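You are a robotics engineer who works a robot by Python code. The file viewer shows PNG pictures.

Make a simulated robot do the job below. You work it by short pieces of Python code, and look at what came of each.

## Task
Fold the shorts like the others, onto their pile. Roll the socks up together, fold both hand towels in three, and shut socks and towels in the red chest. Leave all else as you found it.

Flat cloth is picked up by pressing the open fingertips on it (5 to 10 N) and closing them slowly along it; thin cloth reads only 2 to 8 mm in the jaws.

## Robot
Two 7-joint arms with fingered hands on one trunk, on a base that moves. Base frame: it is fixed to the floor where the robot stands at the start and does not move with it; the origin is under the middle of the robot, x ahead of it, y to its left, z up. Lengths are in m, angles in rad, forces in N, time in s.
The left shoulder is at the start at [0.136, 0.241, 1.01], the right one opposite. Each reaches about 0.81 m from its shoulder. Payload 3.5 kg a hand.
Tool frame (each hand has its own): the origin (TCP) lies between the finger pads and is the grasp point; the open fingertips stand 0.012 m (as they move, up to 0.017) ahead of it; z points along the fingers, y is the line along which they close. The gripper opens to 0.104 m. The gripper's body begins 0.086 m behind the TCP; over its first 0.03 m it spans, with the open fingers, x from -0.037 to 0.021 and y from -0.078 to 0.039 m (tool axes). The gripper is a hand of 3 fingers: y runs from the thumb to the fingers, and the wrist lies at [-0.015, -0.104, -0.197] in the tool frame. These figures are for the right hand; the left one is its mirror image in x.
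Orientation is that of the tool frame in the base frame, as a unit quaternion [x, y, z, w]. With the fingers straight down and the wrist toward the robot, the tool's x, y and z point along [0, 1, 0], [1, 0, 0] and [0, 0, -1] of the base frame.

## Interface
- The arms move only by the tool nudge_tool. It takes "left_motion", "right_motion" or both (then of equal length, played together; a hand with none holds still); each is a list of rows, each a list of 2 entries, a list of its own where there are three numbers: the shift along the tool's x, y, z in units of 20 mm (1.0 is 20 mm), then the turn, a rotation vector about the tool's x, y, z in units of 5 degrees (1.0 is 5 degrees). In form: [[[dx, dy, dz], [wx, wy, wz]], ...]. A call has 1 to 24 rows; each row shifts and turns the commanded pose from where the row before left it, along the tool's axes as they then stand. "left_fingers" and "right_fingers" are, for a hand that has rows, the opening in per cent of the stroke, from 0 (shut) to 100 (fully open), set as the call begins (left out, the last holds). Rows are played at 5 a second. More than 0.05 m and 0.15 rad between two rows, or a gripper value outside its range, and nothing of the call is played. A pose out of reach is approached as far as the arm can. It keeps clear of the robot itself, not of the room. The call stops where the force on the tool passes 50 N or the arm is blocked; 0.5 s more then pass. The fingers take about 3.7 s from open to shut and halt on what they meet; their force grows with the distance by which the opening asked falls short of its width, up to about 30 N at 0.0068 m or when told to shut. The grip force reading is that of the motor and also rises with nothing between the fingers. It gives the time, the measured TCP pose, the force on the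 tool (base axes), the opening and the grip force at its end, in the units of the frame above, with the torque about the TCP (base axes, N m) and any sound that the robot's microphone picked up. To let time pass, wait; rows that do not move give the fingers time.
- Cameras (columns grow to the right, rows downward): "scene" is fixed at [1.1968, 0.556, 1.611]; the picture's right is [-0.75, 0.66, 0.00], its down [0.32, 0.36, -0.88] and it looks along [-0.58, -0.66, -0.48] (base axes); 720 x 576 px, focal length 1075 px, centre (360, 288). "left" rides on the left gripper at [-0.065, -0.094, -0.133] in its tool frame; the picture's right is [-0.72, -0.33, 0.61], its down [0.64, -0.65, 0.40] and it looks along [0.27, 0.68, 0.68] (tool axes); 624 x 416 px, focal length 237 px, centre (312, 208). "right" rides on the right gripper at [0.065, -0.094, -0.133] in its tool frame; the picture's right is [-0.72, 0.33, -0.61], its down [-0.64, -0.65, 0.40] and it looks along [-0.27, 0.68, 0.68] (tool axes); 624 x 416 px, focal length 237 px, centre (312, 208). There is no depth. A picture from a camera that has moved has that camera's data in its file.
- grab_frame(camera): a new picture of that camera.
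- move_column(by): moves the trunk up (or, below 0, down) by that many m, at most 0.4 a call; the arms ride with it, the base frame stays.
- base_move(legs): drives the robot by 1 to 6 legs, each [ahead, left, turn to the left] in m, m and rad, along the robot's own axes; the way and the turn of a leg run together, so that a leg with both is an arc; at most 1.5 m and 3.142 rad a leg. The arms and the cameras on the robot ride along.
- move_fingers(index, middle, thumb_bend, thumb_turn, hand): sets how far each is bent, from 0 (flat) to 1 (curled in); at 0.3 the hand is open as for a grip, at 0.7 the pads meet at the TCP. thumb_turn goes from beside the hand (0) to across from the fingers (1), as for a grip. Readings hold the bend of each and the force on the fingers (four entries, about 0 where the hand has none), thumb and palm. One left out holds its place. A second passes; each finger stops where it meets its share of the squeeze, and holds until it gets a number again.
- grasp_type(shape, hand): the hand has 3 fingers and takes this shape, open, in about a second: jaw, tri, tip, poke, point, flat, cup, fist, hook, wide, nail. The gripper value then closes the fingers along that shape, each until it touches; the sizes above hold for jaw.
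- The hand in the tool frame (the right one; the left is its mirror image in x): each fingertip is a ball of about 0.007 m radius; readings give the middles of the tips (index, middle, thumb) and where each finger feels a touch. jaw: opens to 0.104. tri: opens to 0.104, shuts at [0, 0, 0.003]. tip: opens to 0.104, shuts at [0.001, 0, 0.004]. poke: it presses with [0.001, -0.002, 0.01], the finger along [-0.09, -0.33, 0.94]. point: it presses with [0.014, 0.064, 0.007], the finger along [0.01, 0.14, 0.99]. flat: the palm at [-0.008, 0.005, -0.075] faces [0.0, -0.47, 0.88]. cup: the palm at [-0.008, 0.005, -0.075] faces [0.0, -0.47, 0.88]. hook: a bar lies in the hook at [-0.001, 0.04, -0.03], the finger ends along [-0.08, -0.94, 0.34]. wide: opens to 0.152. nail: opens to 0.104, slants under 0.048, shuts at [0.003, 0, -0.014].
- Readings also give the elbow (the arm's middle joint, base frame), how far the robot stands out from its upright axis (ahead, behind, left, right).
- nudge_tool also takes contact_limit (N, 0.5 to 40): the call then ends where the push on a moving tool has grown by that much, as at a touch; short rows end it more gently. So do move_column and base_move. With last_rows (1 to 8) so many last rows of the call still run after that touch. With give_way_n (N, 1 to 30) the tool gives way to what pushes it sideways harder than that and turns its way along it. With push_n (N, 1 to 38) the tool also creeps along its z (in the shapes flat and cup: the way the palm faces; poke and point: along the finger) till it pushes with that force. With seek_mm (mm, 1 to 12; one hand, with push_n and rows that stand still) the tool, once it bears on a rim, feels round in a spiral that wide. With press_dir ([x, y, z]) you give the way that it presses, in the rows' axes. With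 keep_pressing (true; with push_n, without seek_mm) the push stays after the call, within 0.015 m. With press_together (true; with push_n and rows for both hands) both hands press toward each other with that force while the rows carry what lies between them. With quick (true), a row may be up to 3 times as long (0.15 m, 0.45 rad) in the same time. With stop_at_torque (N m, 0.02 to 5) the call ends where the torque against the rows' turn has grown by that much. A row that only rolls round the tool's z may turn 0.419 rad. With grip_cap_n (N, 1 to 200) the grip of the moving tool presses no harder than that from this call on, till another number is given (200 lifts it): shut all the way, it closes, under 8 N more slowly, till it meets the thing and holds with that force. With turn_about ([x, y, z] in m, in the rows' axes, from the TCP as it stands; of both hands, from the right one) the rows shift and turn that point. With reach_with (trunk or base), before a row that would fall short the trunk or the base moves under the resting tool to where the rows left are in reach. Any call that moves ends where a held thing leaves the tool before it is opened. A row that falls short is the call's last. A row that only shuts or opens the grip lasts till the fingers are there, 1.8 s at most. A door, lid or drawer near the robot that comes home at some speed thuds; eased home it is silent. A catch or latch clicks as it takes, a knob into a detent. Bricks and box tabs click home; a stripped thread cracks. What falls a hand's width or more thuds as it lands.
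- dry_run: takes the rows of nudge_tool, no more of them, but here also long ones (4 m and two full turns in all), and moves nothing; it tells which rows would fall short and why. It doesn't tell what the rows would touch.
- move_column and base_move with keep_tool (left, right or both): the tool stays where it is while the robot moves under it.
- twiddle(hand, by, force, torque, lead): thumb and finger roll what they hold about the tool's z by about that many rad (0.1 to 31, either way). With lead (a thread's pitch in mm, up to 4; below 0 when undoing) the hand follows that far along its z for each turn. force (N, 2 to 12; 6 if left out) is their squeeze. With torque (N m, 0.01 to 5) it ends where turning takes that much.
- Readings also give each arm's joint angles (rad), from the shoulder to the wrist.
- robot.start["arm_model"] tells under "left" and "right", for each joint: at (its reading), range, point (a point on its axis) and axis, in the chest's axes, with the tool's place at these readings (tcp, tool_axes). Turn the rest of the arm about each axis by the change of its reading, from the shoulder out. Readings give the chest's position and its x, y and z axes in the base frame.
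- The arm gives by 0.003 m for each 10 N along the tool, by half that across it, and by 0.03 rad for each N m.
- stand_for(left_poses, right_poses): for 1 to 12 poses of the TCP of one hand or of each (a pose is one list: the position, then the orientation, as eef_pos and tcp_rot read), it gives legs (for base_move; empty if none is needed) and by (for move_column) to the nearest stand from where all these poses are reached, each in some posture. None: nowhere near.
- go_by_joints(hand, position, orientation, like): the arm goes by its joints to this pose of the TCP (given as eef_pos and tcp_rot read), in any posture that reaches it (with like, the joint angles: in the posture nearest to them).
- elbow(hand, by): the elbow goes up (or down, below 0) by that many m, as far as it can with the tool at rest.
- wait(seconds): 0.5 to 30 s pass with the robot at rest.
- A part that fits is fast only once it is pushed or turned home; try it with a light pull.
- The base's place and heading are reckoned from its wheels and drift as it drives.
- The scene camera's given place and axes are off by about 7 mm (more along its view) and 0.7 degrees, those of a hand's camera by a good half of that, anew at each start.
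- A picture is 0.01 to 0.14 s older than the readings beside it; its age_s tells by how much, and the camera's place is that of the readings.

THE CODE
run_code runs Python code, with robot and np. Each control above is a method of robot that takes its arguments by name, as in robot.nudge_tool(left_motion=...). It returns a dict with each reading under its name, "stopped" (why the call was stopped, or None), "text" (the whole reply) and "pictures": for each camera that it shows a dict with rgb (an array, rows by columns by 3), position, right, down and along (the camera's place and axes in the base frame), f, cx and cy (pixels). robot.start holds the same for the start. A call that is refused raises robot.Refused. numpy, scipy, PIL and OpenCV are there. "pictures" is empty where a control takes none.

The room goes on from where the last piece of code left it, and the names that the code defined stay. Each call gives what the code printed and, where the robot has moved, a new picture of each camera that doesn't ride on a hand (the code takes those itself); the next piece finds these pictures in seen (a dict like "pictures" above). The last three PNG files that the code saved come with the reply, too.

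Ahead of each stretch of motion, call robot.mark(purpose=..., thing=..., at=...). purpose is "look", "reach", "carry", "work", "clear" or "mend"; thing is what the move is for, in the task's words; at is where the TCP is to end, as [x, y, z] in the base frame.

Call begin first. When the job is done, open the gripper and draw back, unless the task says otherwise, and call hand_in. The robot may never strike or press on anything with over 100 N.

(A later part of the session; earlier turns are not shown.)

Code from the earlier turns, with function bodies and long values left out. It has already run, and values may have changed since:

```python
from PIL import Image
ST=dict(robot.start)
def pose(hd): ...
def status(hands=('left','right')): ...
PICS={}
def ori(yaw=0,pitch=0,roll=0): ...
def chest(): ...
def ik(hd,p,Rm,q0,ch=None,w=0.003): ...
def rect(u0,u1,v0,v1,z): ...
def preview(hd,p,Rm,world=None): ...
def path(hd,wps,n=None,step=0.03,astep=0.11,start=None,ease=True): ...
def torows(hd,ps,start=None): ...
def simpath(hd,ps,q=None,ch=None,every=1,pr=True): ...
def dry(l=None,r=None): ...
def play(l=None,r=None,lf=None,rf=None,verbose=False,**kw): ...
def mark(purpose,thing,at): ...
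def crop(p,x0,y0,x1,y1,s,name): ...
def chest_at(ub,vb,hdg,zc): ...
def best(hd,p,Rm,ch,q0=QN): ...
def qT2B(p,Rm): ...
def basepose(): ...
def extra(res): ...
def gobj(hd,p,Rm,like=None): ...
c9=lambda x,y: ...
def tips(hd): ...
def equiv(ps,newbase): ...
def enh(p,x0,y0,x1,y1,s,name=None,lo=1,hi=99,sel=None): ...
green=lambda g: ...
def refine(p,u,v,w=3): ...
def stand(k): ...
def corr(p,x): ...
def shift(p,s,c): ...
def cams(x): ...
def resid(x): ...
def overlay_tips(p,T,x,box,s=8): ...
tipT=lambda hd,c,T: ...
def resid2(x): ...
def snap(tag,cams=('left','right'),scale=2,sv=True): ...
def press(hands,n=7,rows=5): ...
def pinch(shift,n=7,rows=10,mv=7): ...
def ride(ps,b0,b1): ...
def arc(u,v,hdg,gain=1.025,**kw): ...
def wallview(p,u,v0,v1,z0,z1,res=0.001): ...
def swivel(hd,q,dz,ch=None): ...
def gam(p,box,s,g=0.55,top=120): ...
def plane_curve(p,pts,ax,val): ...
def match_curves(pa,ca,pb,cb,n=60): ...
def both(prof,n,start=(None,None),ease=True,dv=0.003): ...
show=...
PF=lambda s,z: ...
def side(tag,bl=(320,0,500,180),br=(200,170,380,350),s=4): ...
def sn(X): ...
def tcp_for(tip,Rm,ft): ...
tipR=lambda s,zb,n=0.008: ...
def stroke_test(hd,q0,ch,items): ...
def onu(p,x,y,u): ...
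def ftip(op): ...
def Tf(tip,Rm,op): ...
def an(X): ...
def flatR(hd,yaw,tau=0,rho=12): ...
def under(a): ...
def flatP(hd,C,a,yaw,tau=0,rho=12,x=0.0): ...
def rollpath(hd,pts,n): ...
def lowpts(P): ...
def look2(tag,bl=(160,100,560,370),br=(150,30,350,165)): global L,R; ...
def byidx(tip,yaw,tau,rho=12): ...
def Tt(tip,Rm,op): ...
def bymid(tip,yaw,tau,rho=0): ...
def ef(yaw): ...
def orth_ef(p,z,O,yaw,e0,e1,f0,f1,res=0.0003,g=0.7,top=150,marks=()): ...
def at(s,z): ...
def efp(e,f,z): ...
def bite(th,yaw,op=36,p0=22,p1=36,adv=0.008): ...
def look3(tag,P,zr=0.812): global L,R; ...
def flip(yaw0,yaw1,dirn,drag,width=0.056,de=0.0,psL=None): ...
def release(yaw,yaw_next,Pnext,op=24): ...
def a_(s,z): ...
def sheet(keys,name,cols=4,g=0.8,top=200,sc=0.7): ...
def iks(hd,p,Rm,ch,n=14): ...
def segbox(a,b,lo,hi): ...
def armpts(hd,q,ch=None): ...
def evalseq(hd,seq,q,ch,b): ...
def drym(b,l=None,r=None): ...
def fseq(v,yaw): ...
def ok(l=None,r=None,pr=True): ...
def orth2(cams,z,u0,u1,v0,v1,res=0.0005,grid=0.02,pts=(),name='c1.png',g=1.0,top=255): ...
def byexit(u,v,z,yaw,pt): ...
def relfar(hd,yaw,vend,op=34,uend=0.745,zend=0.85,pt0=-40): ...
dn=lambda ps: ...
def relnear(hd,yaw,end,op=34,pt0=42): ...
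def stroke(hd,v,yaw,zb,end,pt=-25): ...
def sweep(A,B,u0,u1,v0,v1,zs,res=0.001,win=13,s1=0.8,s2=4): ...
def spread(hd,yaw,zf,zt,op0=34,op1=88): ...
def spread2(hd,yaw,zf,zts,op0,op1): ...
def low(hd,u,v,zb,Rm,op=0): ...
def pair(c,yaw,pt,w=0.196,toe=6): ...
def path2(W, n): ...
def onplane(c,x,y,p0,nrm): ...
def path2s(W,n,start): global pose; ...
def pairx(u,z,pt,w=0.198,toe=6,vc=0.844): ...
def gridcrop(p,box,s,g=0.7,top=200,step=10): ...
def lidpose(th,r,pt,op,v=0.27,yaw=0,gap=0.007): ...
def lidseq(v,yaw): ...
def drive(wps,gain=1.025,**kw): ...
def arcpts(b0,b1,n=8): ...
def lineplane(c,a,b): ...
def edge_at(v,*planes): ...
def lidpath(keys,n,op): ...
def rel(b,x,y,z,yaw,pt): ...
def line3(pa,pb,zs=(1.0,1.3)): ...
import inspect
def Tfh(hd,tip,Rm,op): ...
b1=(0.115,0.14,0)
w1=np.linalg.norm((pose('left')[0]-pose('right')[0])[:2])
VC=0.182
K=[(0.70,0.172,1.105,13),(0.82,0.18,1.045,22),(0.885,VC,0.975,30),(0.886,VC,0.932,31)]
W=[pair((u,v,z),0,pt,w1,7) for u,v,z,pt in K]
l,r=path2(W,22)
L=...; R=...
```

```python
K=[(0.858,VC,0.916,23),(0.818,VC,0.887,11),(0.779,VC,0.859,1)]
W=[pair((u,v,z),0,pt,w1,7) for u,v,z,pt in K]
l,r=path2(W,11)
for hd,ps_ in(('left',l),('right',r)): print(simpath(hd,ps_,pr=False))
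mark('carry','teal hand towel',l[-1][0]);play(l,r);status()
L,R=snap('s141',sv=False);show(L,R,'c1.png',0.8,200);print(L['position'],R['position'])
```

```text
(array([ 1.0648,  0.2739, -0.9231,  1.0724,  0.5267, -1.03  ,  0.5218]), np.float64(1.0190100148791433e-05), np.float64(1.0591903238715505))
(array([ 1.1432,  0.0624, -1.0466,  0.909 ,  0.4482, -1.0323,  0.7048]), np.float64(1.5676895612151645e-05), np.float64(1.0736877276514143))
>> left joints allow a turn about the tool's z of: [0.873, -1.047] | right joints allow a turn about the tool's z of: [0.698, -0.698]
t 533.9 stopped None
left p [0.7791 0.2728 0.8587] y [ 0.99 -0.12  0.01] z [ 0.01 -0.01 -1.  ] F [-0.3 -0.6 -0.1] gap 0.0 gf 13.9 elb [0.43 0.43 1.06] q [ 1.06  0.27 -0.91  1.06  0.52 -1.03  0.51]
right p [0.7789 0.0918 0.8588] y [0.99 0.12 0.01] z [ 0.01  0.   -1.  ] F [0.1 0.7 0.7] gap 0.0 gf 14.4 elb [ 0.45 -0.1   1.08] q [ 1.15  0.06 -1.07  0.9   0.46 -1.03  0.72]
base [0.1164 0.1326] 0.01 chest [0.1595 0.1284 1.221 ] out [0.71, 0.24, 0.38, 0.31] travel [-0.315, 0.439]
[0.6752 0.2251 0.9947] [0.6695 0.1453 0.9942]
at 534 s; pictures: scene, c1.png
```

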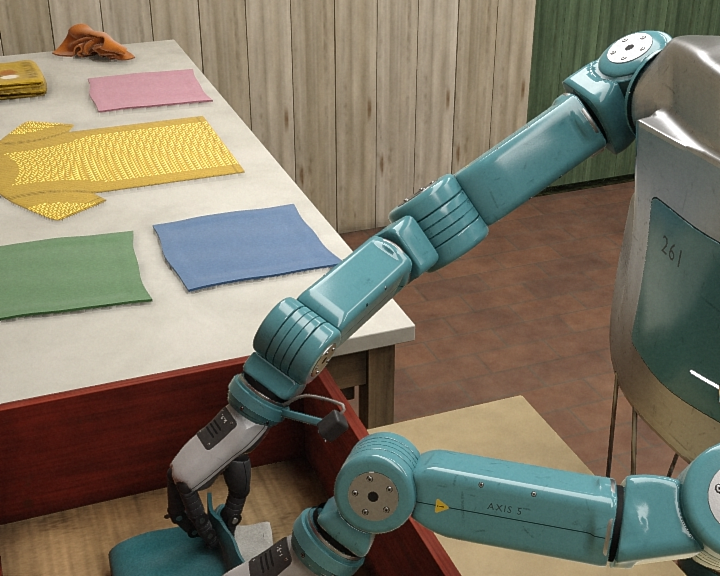

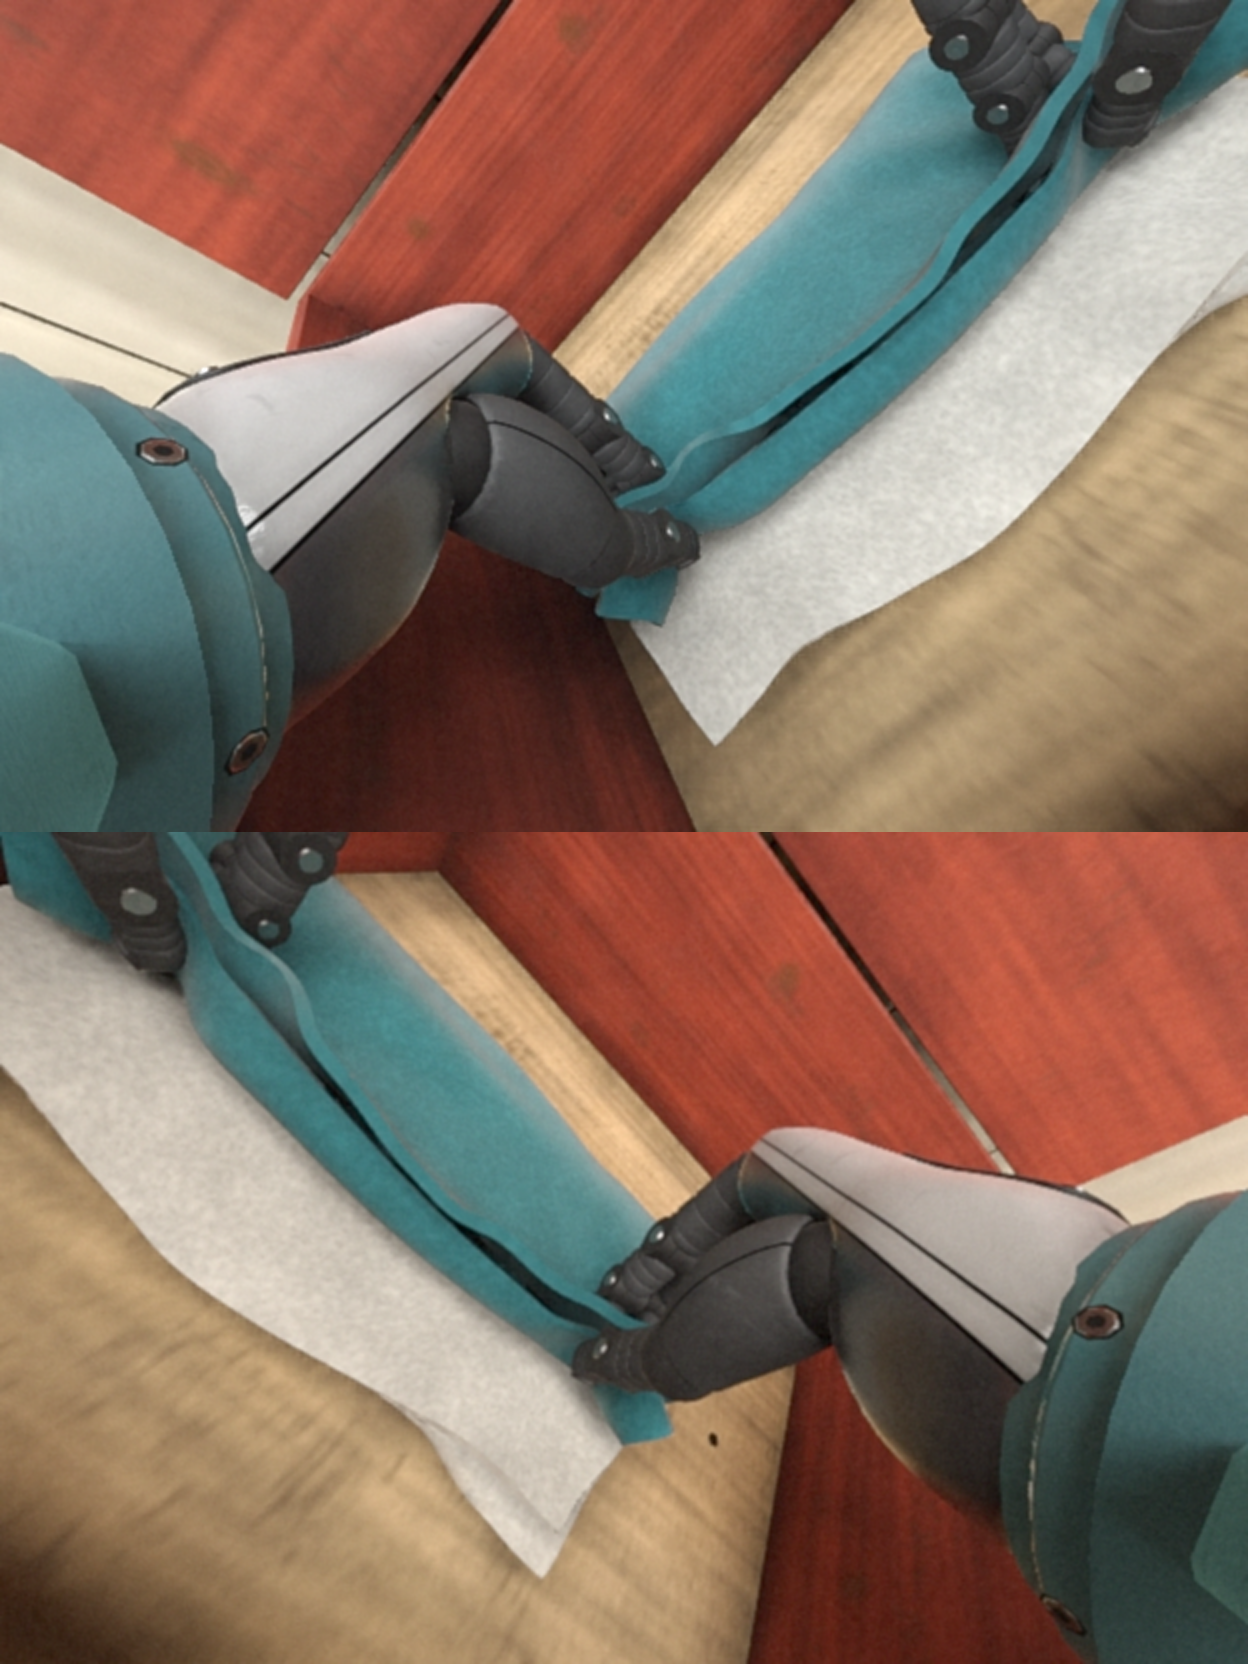

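```python
ps={};YW={'left':-7,'right':7}
for hd in YW:
    p0,R0=pose(hd);f0=p0+R0@np.array([0,ftip(5)[0][1],0.0044]);ps[hd]=[]
    for k in range(1,9):
        o=min(42,5+5.2*k);Rm=ori(YW[hd],1+2*k/8)
        ps[hd].append((f0+[-0.004*min(1,k/3),0,0.007*min(1,k/4)]-Rm@np.array([0,ftip(o)[0][1],0.0044]),Rm))
    print(ps[hd][-1][0])
mark('clear','teal hand towel',ps['left'][-1][0]);play(ps['left'],ps['right'],lf=42,rf=42);status()
L,R=snap('s142',sv=False);show(L,R,'c1.png',0.8,200);print(L['position'],R['position'])
```

```text
[0.7559 0.2751 0.8643]
[0.7557 0.0894 0.8644]
>> left joints allow a turn about the tool's z of: [1.222, -1.396] | right joints allow a turn about the tool's z of: [1.047, -1.047]
t 535.8 stopped None
left p [0.756  0.2747 0.8654] y [ 0.99 -0.12  0.06] z [ 0.06 -0.   -1.  ] F [-0.9 -0.3 -0.1] gap 0.0428 gf 0.2 elb [0.41 0.45 1.04] q [ 0.98  0.35 -0.91  1.29  0.45 -1.09  0.61]
right p [0.7553 0.0893 0.8651] y [0.99 0.12 0.05] z [ 0.05  0.01 -1.  ] F [-0.1  0.6  0.3] gap 0.0439 gf 0.1 elb [ 0.44 -0.13  1.06] q [ 1.1   0.17 -1.1   1.15  0.41 -1.1   0.83]
base [0.1164 0.1326] 0.01 chest [0.1595 0.1283 1.2206] out [0.7, 0.24, 0.4, 0.34] travel [-0.315, 0.439]
[0.6462 0.2263 0.9964] [0.6403 0.1415 0.9965]
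at 536 s; pictures: scene, c1.png
```

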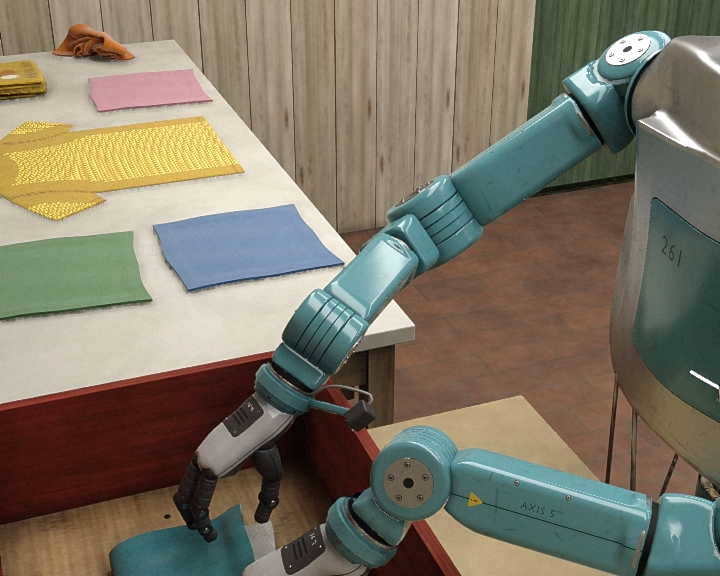

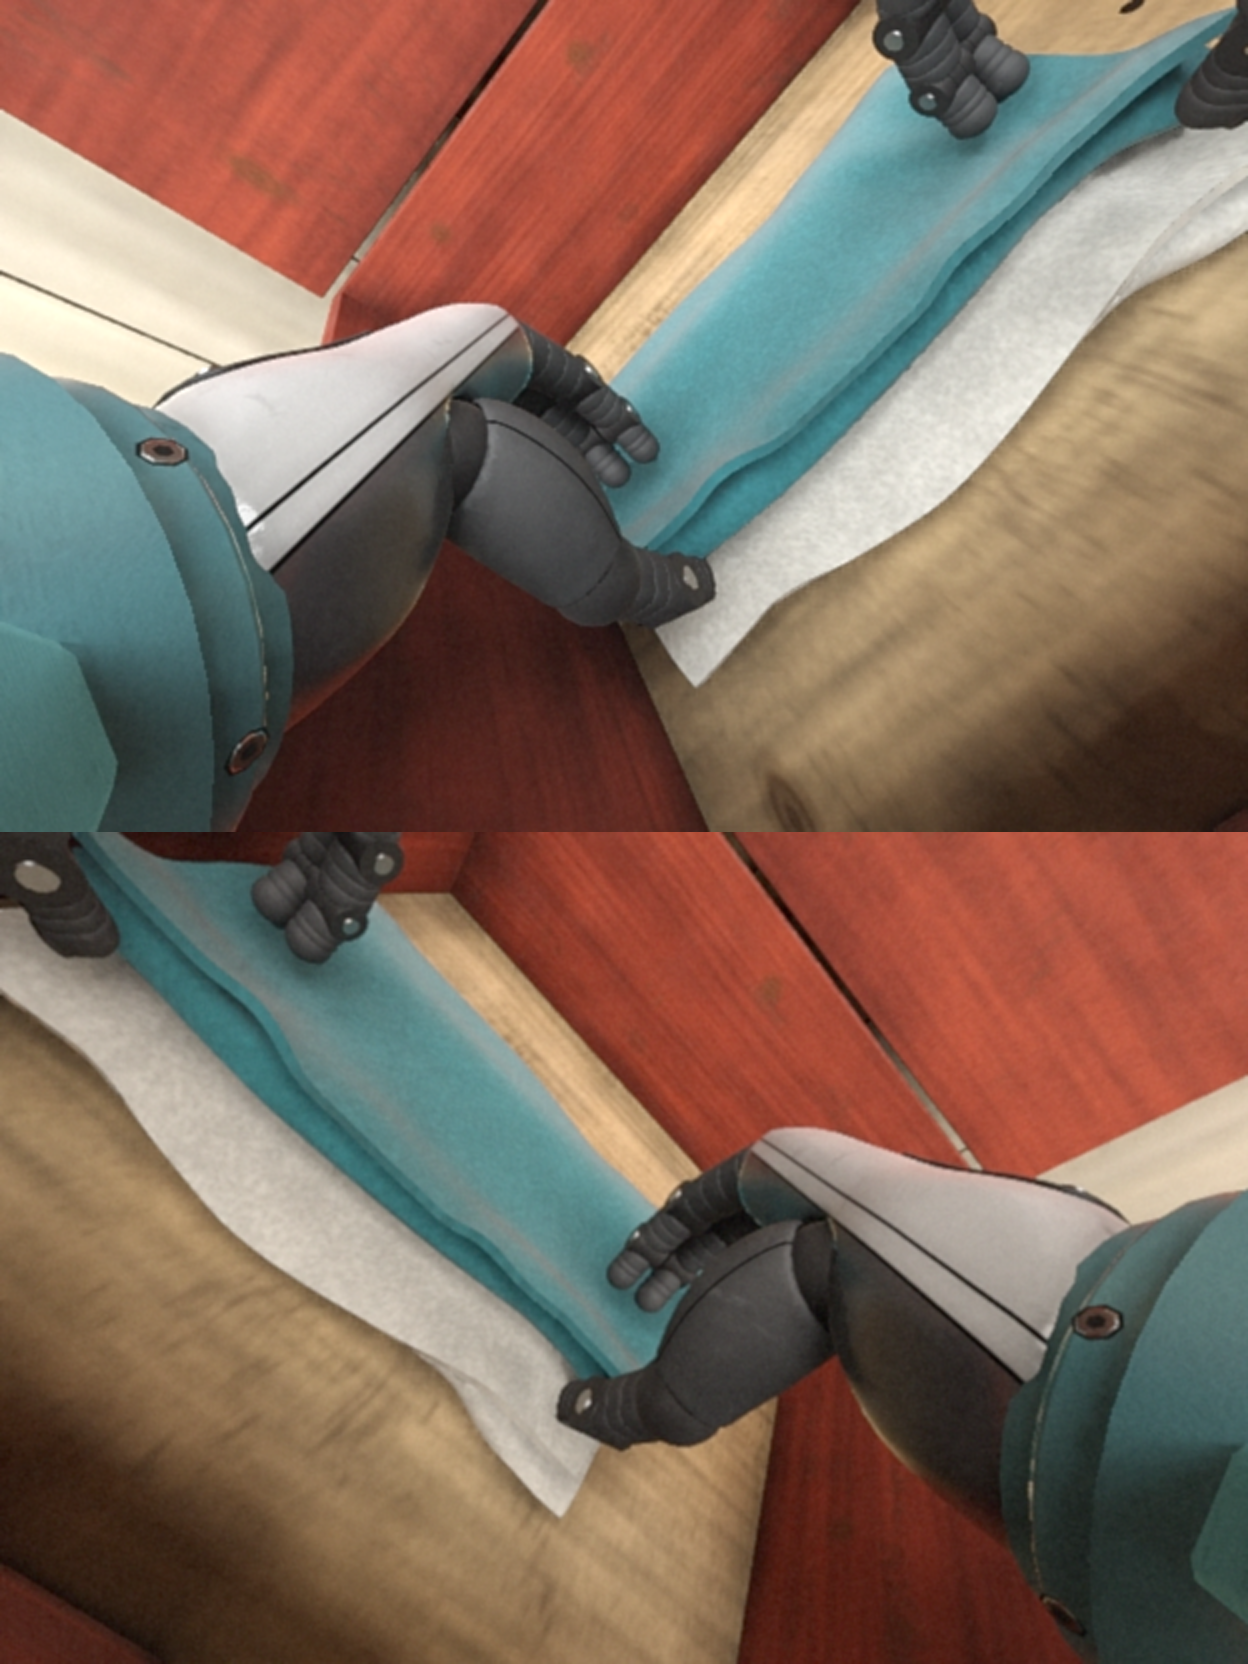

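```python
W=[pair((0.762,VC,0.92),0,3,0.186,7),pair((0.76,VC,0.985),0,4,0.19,7)]
l,r=path2(W,7)
mark('clear','teal hand towel',l[-1][0]);play(l,r);status()
L,R=snap('s143',sv=False);show(L,R,'c1.png',0.8,200)
orth2([L,R],0.843,0.64,0.98,-0.06,0.36,res=0.0006,name='c2.png',g=0.9,top=220)
S,=snap('s143',('scene',),sv=False);Image.fromarray(gam(S,(0,400,400,576),4,0.7,200)).save('c3.png')
```

```text
>> left joints allow a turn about the tool's z of: [1.222, -1.571] | right joints allow a turn about the tool's z of: [1.222, -1.396]
t 537.8 stopped None
left p [0.7606 0.2775 0.9851] y [ 0.99 -0.12  0.07] z [ 0.06 -0.01 -1.  ] F [-0.3 -0.5  0. ] gap 0.0428 gf 0.1 elb [0.43 0.47 1.09] q [ 1.16  0.39 -0.85  1.43  0.59 -1.34  0.58]
right p [0.7595 0.0873 0.985 ] y [0.99 0.12 0.07] z [ 0.07  0.   -1.  ] F [-0.7  0.4  0. ] gap 0.0439 gf 0.0 elb [ 0.46 -0.14  1.11] q [ 1.27  0.2  -1.03  1.32  0.52 -1.35  0.79]
base [0.1164 0.1326] 0.01 chest [0.1595 0.1284 1.2205] out [0.71, 0.24, 0.41, 0.35] travel [-0.315, 0.439]
at 538 s; pictures: scene, c1.png, c2.png, c3.png
```

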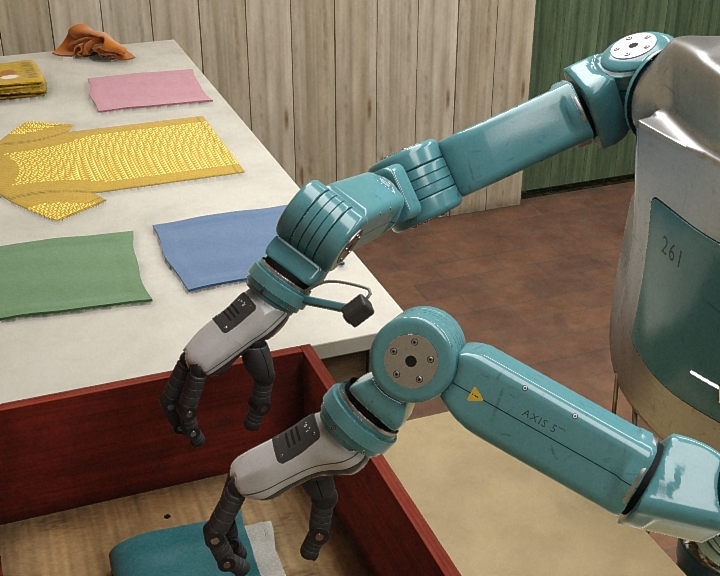

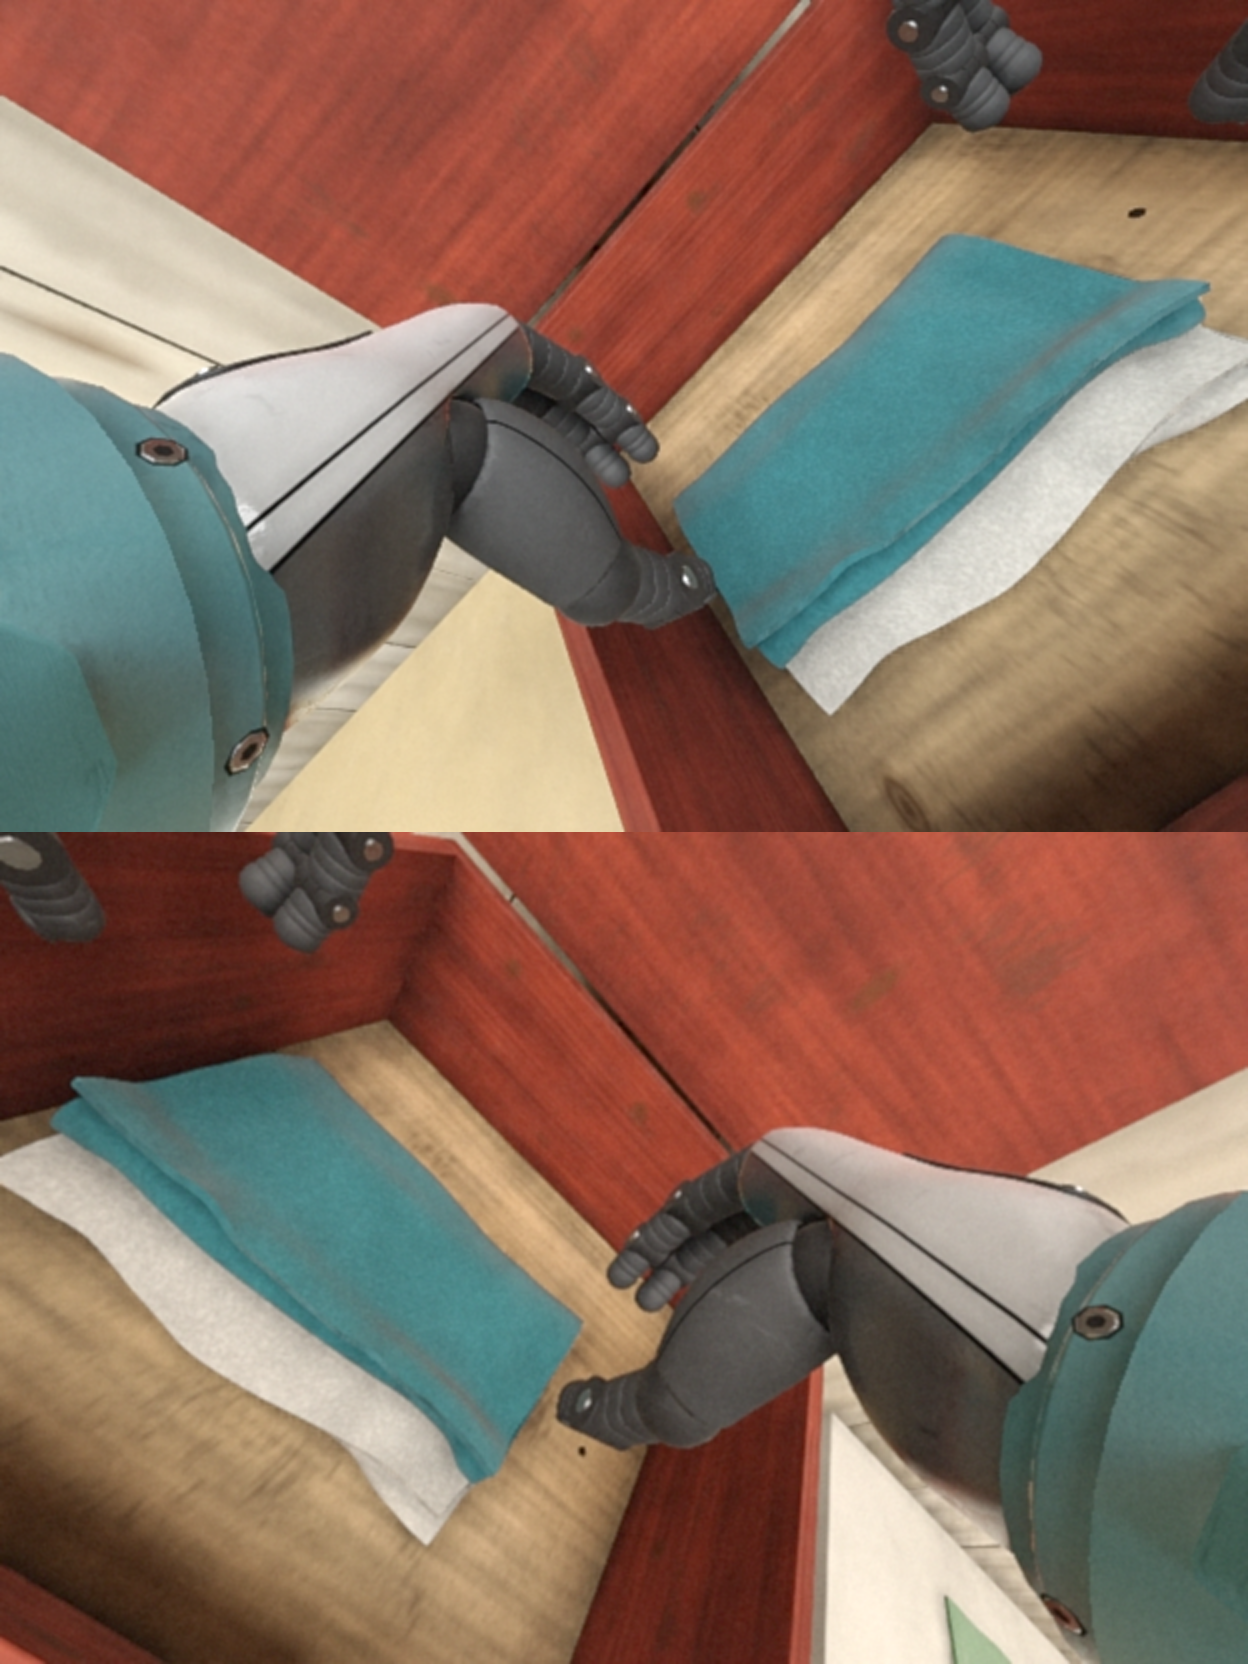

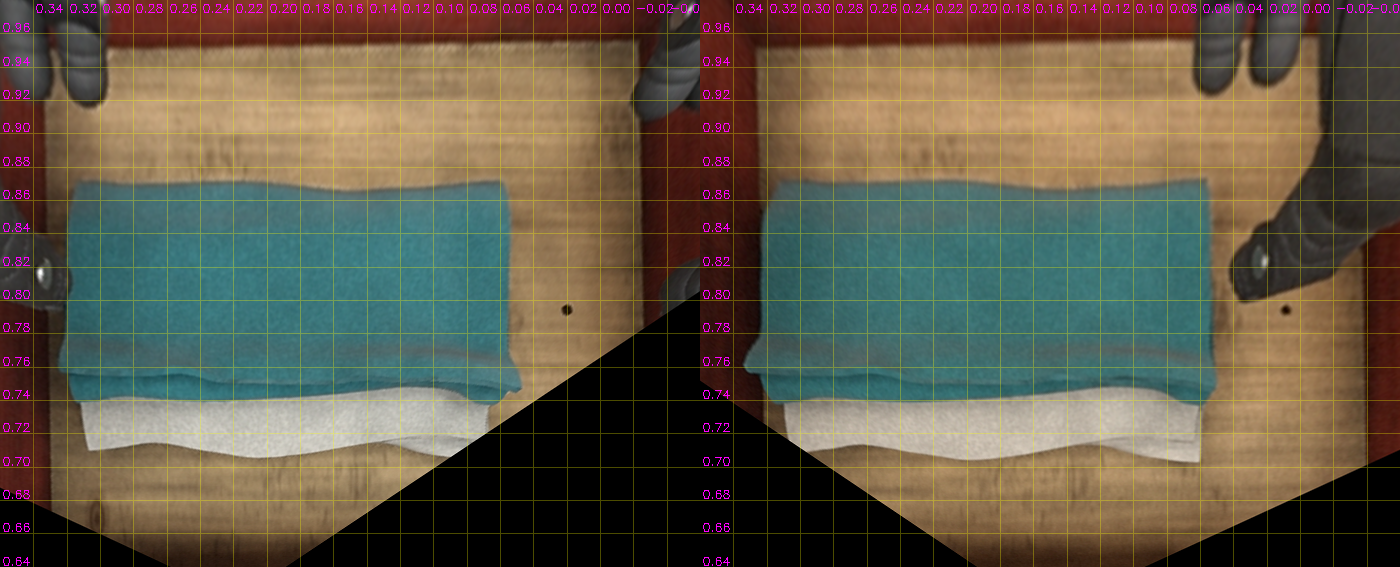

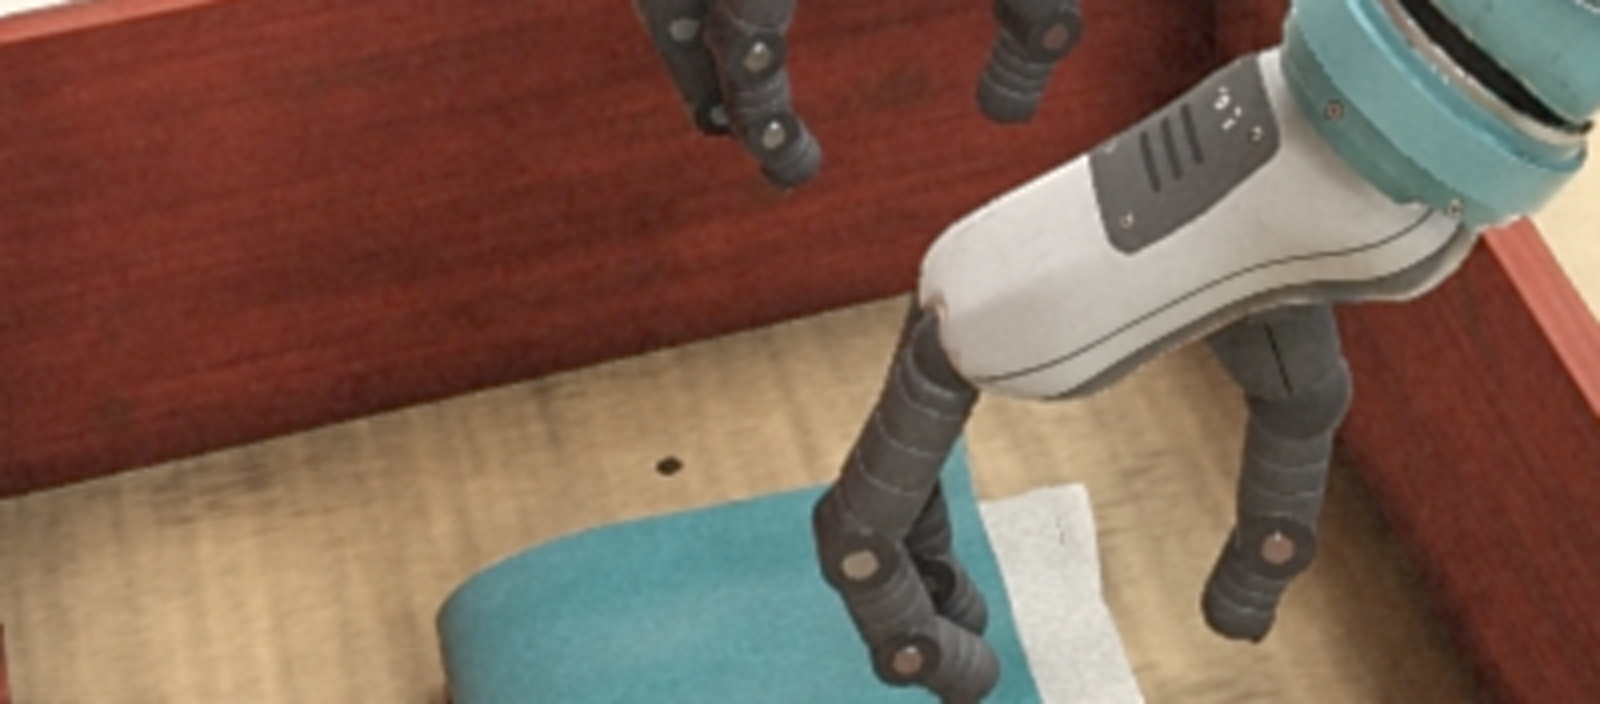

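```python
zs=np.arange(0.81,0.885,0.001)
D,sc=sweep(L,R,0.69,0.91,0.03,0.35,zs,res=0.001,win=15)
np.set_printoptions(linewidth=200)
print('v   ',[round(v,2) for v in np.arange(0.30,0.06,-0.03)])
for u in np.arange(0.89,0.70,-0.01):
    row=[]
    for v in np.arange(0.30,0.06,-0.03):
        i=int((0.91-u)/0.001);j=int((0.35-v)/0.001)
        row.append(f'{(np.median(D[i-2:i+3,j-8:j+9])-0.8)*1000:3.0f}({np.median(sc[i-2:i+3,j-8:j+9]):.1f})')
    print(f'{u:.2f}',' '.join(row))
Image.fromarray(np.vstack([gam(L,(330,100,624,380),4,0.7,200),gam(R,(0,90,294,370),4,0.7,200)])).save('c1.png')
```

```text
v    [np.float64(0.3), np.float64(0.27), np.float64(0.24), np.float64(0.21), np.float64(0.18), np.float64(0.15), np.float64(0.12), np.float64(0.09)]
0.89  31(0.8)  62(0.7)  82(0.8)  58(0.8)  54(0.9)  71(0.8)  68(0.7)  74(0.9)
0.88  22(0.7)  21(0.9)  24(0.8)  23(0.8)  59(0.9)  15(0.8)  37(0.8)  75(0.8)
0.87  35(0.6)  33(0.8)  34(0.9)  35(0.9)  31(0.9)  28(0.9)  31(0.9)  32(0.9)
0.86  47(0.6)  46(0.9)  52(0.9)  52(0.9)  43(0.9)  40(0.9)  43(0.9)  46(0.9)
0.85  48(0.4)  59(0.9)  59(0.9)  62(0.9)  56(0.9)  53(0.9)  55(0.9)  58(0.8)
0.84  48(0.5)  72(0.9)  70(0.8)  73(0.8)  68(0.9)  66(0.9)  67(0.9)  69(0.7)
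0.83  49(0.6)  83(0.8)  82(0.8)  83(0.9)  80(0.9)  78(0.9)  79(0.8)  82(0.5)
0.82  49(0.6)  45(0.6)  44(0.7)  43(0.7)  42(0.6)  39(0.5)  38(0.6)  36(0.5)
0.81  47(0.7)  44(0.6)  44(0.7)  41(0.7)  42(0.6)  39(0.6)  39(0.7)  38(0.7)
0.80  50(0.8)  44(0.6)  44(0.7)  42(0.7)  41(0.6)  40(0.5)  39(0.5)  38(0.6)
0.79  48(0.8)  46(0.5)  44(0.6)  42(0.7)  41(0.5)  40(0.5)  40(0.5)  39(0.5)
0.78  48(0.7)  45(0.4)  45(0.6)  43(0.6)  42(0.6)  41(0.5)  41(0.4)  22(0.6)
0.77  16(0.8)  29(0.6)  28(0.4)  48(0.5)  46(0.6)  47(0.6)  10(0.9)  12(0.7)
0.76  42(0.8)  15(0.8)  13(0.8)  11(0.8)  17(0.9)  23(0.9)  33(1.0)  19(0.9)
0.75  38(0.9)  35(0.9)  24(1.0)  29(0.9)  44(1.0)  35(1.0)  39(1.0)  24(1.0)
0.74  38(0.9)  33(0.9)  29(1.0)  30(1.0)  30(1.0)  28(1.0)  32(0.9)  27(0.9)
0.73  38(0.9)  15(0.9)  45(0.9)  28(0.9)  52(0.9)  27(0.9)  31(0.9)  25(0.8)
0.72  18(0.9)  21(0.9)  38(0.9)  23(0.9)  12(1.0)  18(1.0)  26(1.0)  18(1.0)
0.71  26(0.7)  23(1.0)  47(1.0)  47(0.9)  10(1.0)  10(1.0)  10(0.9)  29(0.8)
0.70  51(0.8)  23(0.6)  57(0.9)  36(1.0)  10(0.9)  10(0.8)  10(0.9)  36(0.5)
at 538 s; pictures: none, as the robot has not moved
```

View /c1.png

```text
The path /c1.png does not exist. Please provide a valid path.
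```

```python
A=gam(L,(330,100,624,380),4,0.7,200);B=gam(R,(0,90,294,370),4,0.7,200)
Image.fromarray(A).save('d1.png');Image.fromarray(B).save('d2.png')
```

```text
at 538 s; pictures: d1.png, d2.png
```

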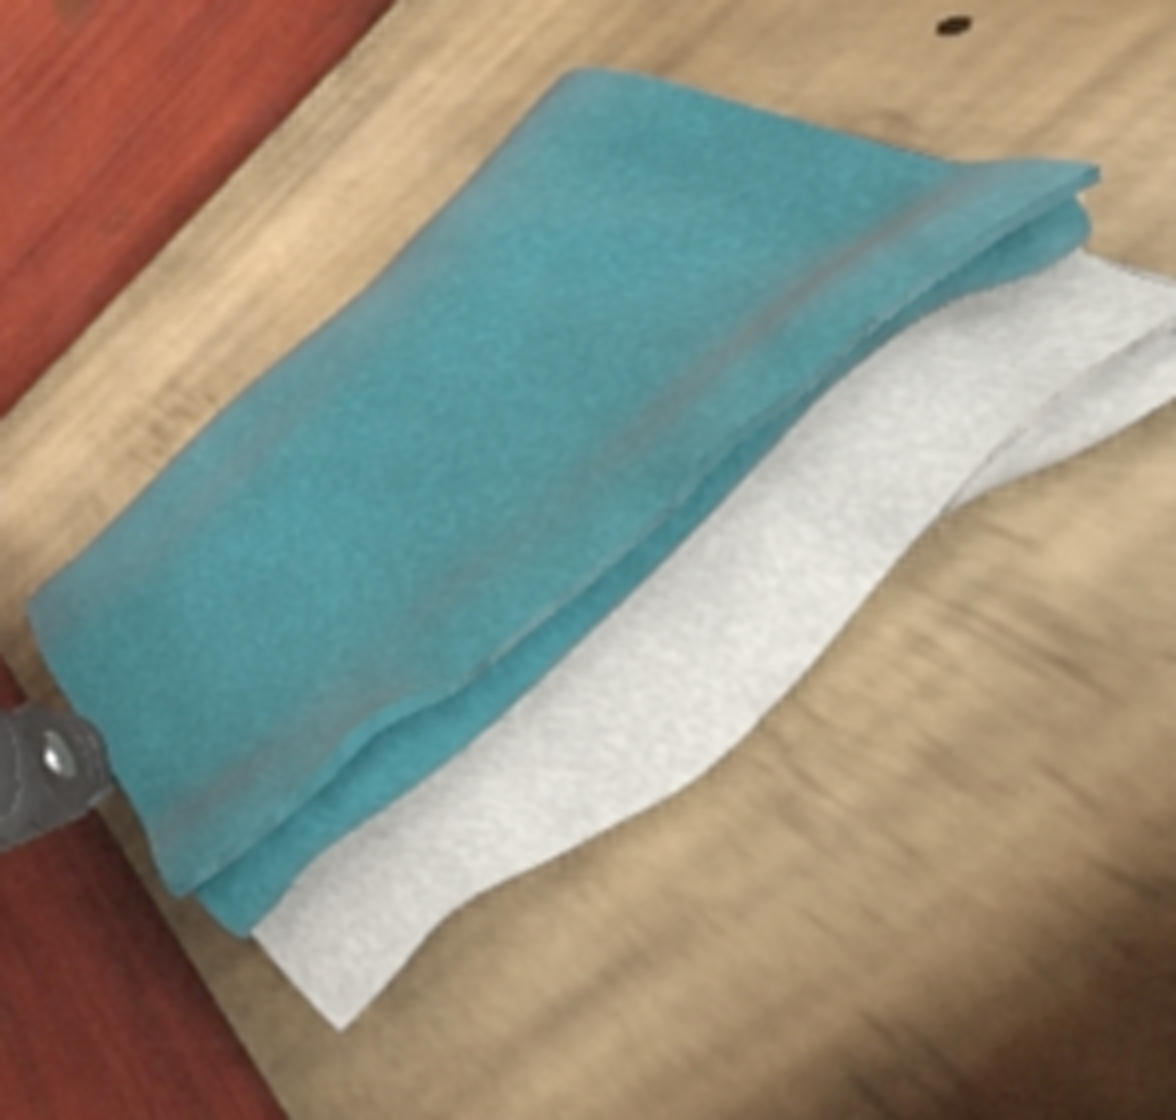

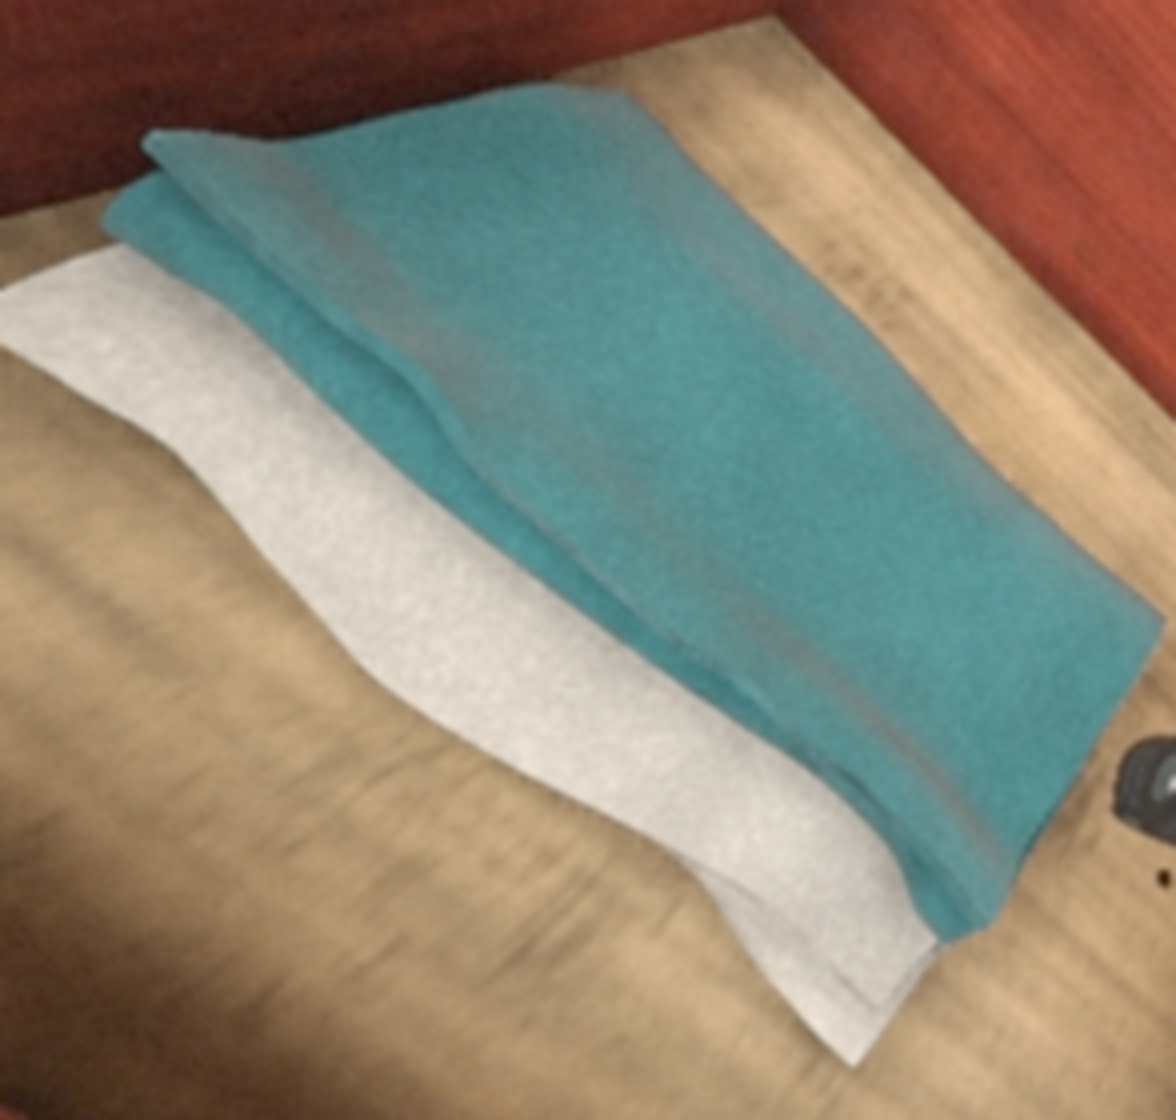

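```python
for k in ['s117_r','s118_r','s121_r','s125_r','s126_r']:
    if k in PICS: print(k,np.round(PICS[k]['position'],3))
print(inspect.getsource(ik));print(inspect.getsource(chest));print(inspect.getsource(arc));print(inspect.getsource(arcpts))
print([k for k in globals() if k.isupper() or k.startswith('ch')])
Image.fromarray(gam(PICS['s136_l'],(130,270,260,416),8,0.6,200)).save('d1.png')
orth2([PICS['s138_l'],PICS['s134_l']],0.83,0.40,0.62,1.0,1.22,res=0.0004,name='d2.png',g=0.7,top=220)
print(chest(),armpts('left',np.array(ST['left_joint angles'])))
```

```text
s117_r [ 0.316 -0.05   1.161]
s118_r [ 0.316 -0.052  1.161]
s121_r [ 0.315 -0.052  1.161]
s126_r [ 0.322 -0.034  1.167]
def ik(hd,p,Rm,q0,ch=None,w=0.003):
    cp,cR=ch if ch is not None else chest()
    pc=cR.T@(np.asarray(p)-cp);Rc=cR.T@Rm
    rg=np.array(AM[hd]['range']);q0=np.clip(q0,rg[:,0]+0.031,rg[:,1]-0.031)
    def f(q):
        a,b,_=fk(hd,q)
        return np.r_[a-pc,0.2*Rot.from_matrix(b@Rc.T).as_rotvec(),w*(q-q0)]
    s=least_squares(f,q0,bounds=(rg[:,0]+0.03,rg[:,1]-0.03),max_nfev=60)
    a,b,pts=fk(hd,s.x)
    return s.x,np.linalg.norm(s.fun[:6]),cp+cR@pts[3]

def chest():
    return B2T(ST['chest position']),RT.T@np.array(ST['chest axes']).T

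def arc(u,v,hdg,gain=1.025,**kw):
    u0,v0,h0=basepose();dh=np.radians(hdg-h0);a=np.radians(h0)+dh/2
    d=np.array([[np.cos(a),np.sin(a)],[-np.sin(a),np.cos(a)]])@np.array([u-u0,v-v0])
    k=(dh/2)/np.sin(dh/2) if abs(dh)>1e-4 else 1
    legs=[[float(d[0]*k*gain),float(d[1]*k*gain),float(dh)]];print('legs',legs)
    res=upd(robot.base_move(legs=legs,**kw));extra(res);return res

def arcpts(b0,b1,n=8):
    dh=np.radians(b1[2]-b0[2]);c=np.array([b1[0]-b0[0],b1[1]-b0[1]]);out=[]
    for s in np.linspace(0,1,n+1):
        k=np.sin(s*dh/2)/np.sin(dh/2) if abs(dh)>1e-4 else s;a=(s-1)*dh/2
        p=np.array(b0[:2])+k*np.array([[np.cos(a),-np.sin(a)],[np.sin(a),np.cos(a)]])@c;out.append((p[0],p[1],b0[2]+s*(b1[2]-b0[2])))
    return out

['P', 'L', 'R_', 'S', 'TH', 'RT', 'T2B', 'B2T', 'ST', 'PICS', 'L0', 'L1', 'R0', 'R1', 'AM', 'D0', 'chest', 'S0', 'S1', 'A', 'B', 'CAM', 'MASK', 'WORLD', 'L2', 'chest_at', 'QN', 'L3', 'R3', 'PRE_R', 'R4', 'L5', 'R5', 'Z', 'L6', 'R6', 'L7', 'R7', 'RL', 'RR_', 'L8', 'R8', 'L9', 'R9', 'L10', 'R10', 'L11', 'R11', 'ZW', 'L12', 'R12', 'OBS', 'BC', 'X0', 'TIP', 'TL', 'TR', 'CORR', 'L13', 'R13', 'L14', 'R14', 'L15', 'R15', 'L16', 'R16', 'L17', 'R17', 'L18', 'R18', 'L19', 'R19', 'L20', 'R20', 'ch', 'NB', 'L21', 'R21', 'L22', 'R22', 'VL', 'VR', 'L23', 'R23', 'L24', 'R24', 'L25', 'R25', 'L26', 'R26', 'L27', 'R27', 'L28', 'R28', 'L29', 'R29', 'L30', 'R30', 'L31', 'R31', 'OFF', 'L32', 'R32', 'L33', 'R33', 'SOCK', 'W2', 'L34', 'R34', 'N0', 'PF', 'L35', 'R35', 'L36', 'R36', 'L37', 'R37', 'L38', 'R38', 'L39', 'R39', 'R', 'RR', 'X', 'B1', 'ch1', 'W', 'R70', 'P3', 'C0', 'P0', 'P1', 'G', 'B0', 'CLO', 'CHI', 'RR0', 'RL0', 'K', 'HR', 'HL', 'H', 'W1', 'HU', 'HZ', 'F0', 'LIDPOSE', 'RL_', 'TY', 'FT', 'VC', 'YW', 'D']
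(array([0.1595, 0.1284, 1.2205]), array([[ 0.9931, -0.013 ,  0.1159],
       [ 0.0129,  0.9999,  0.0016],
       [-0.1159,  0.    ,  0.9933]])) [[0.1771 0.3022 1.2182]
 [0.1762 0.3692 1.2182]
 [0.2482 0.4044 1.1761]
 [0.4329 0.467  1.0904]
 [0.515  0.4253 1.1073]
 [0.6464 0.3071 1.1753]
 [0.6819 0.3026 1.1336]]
at 538 s; pictures: d1.png, d2.png
```

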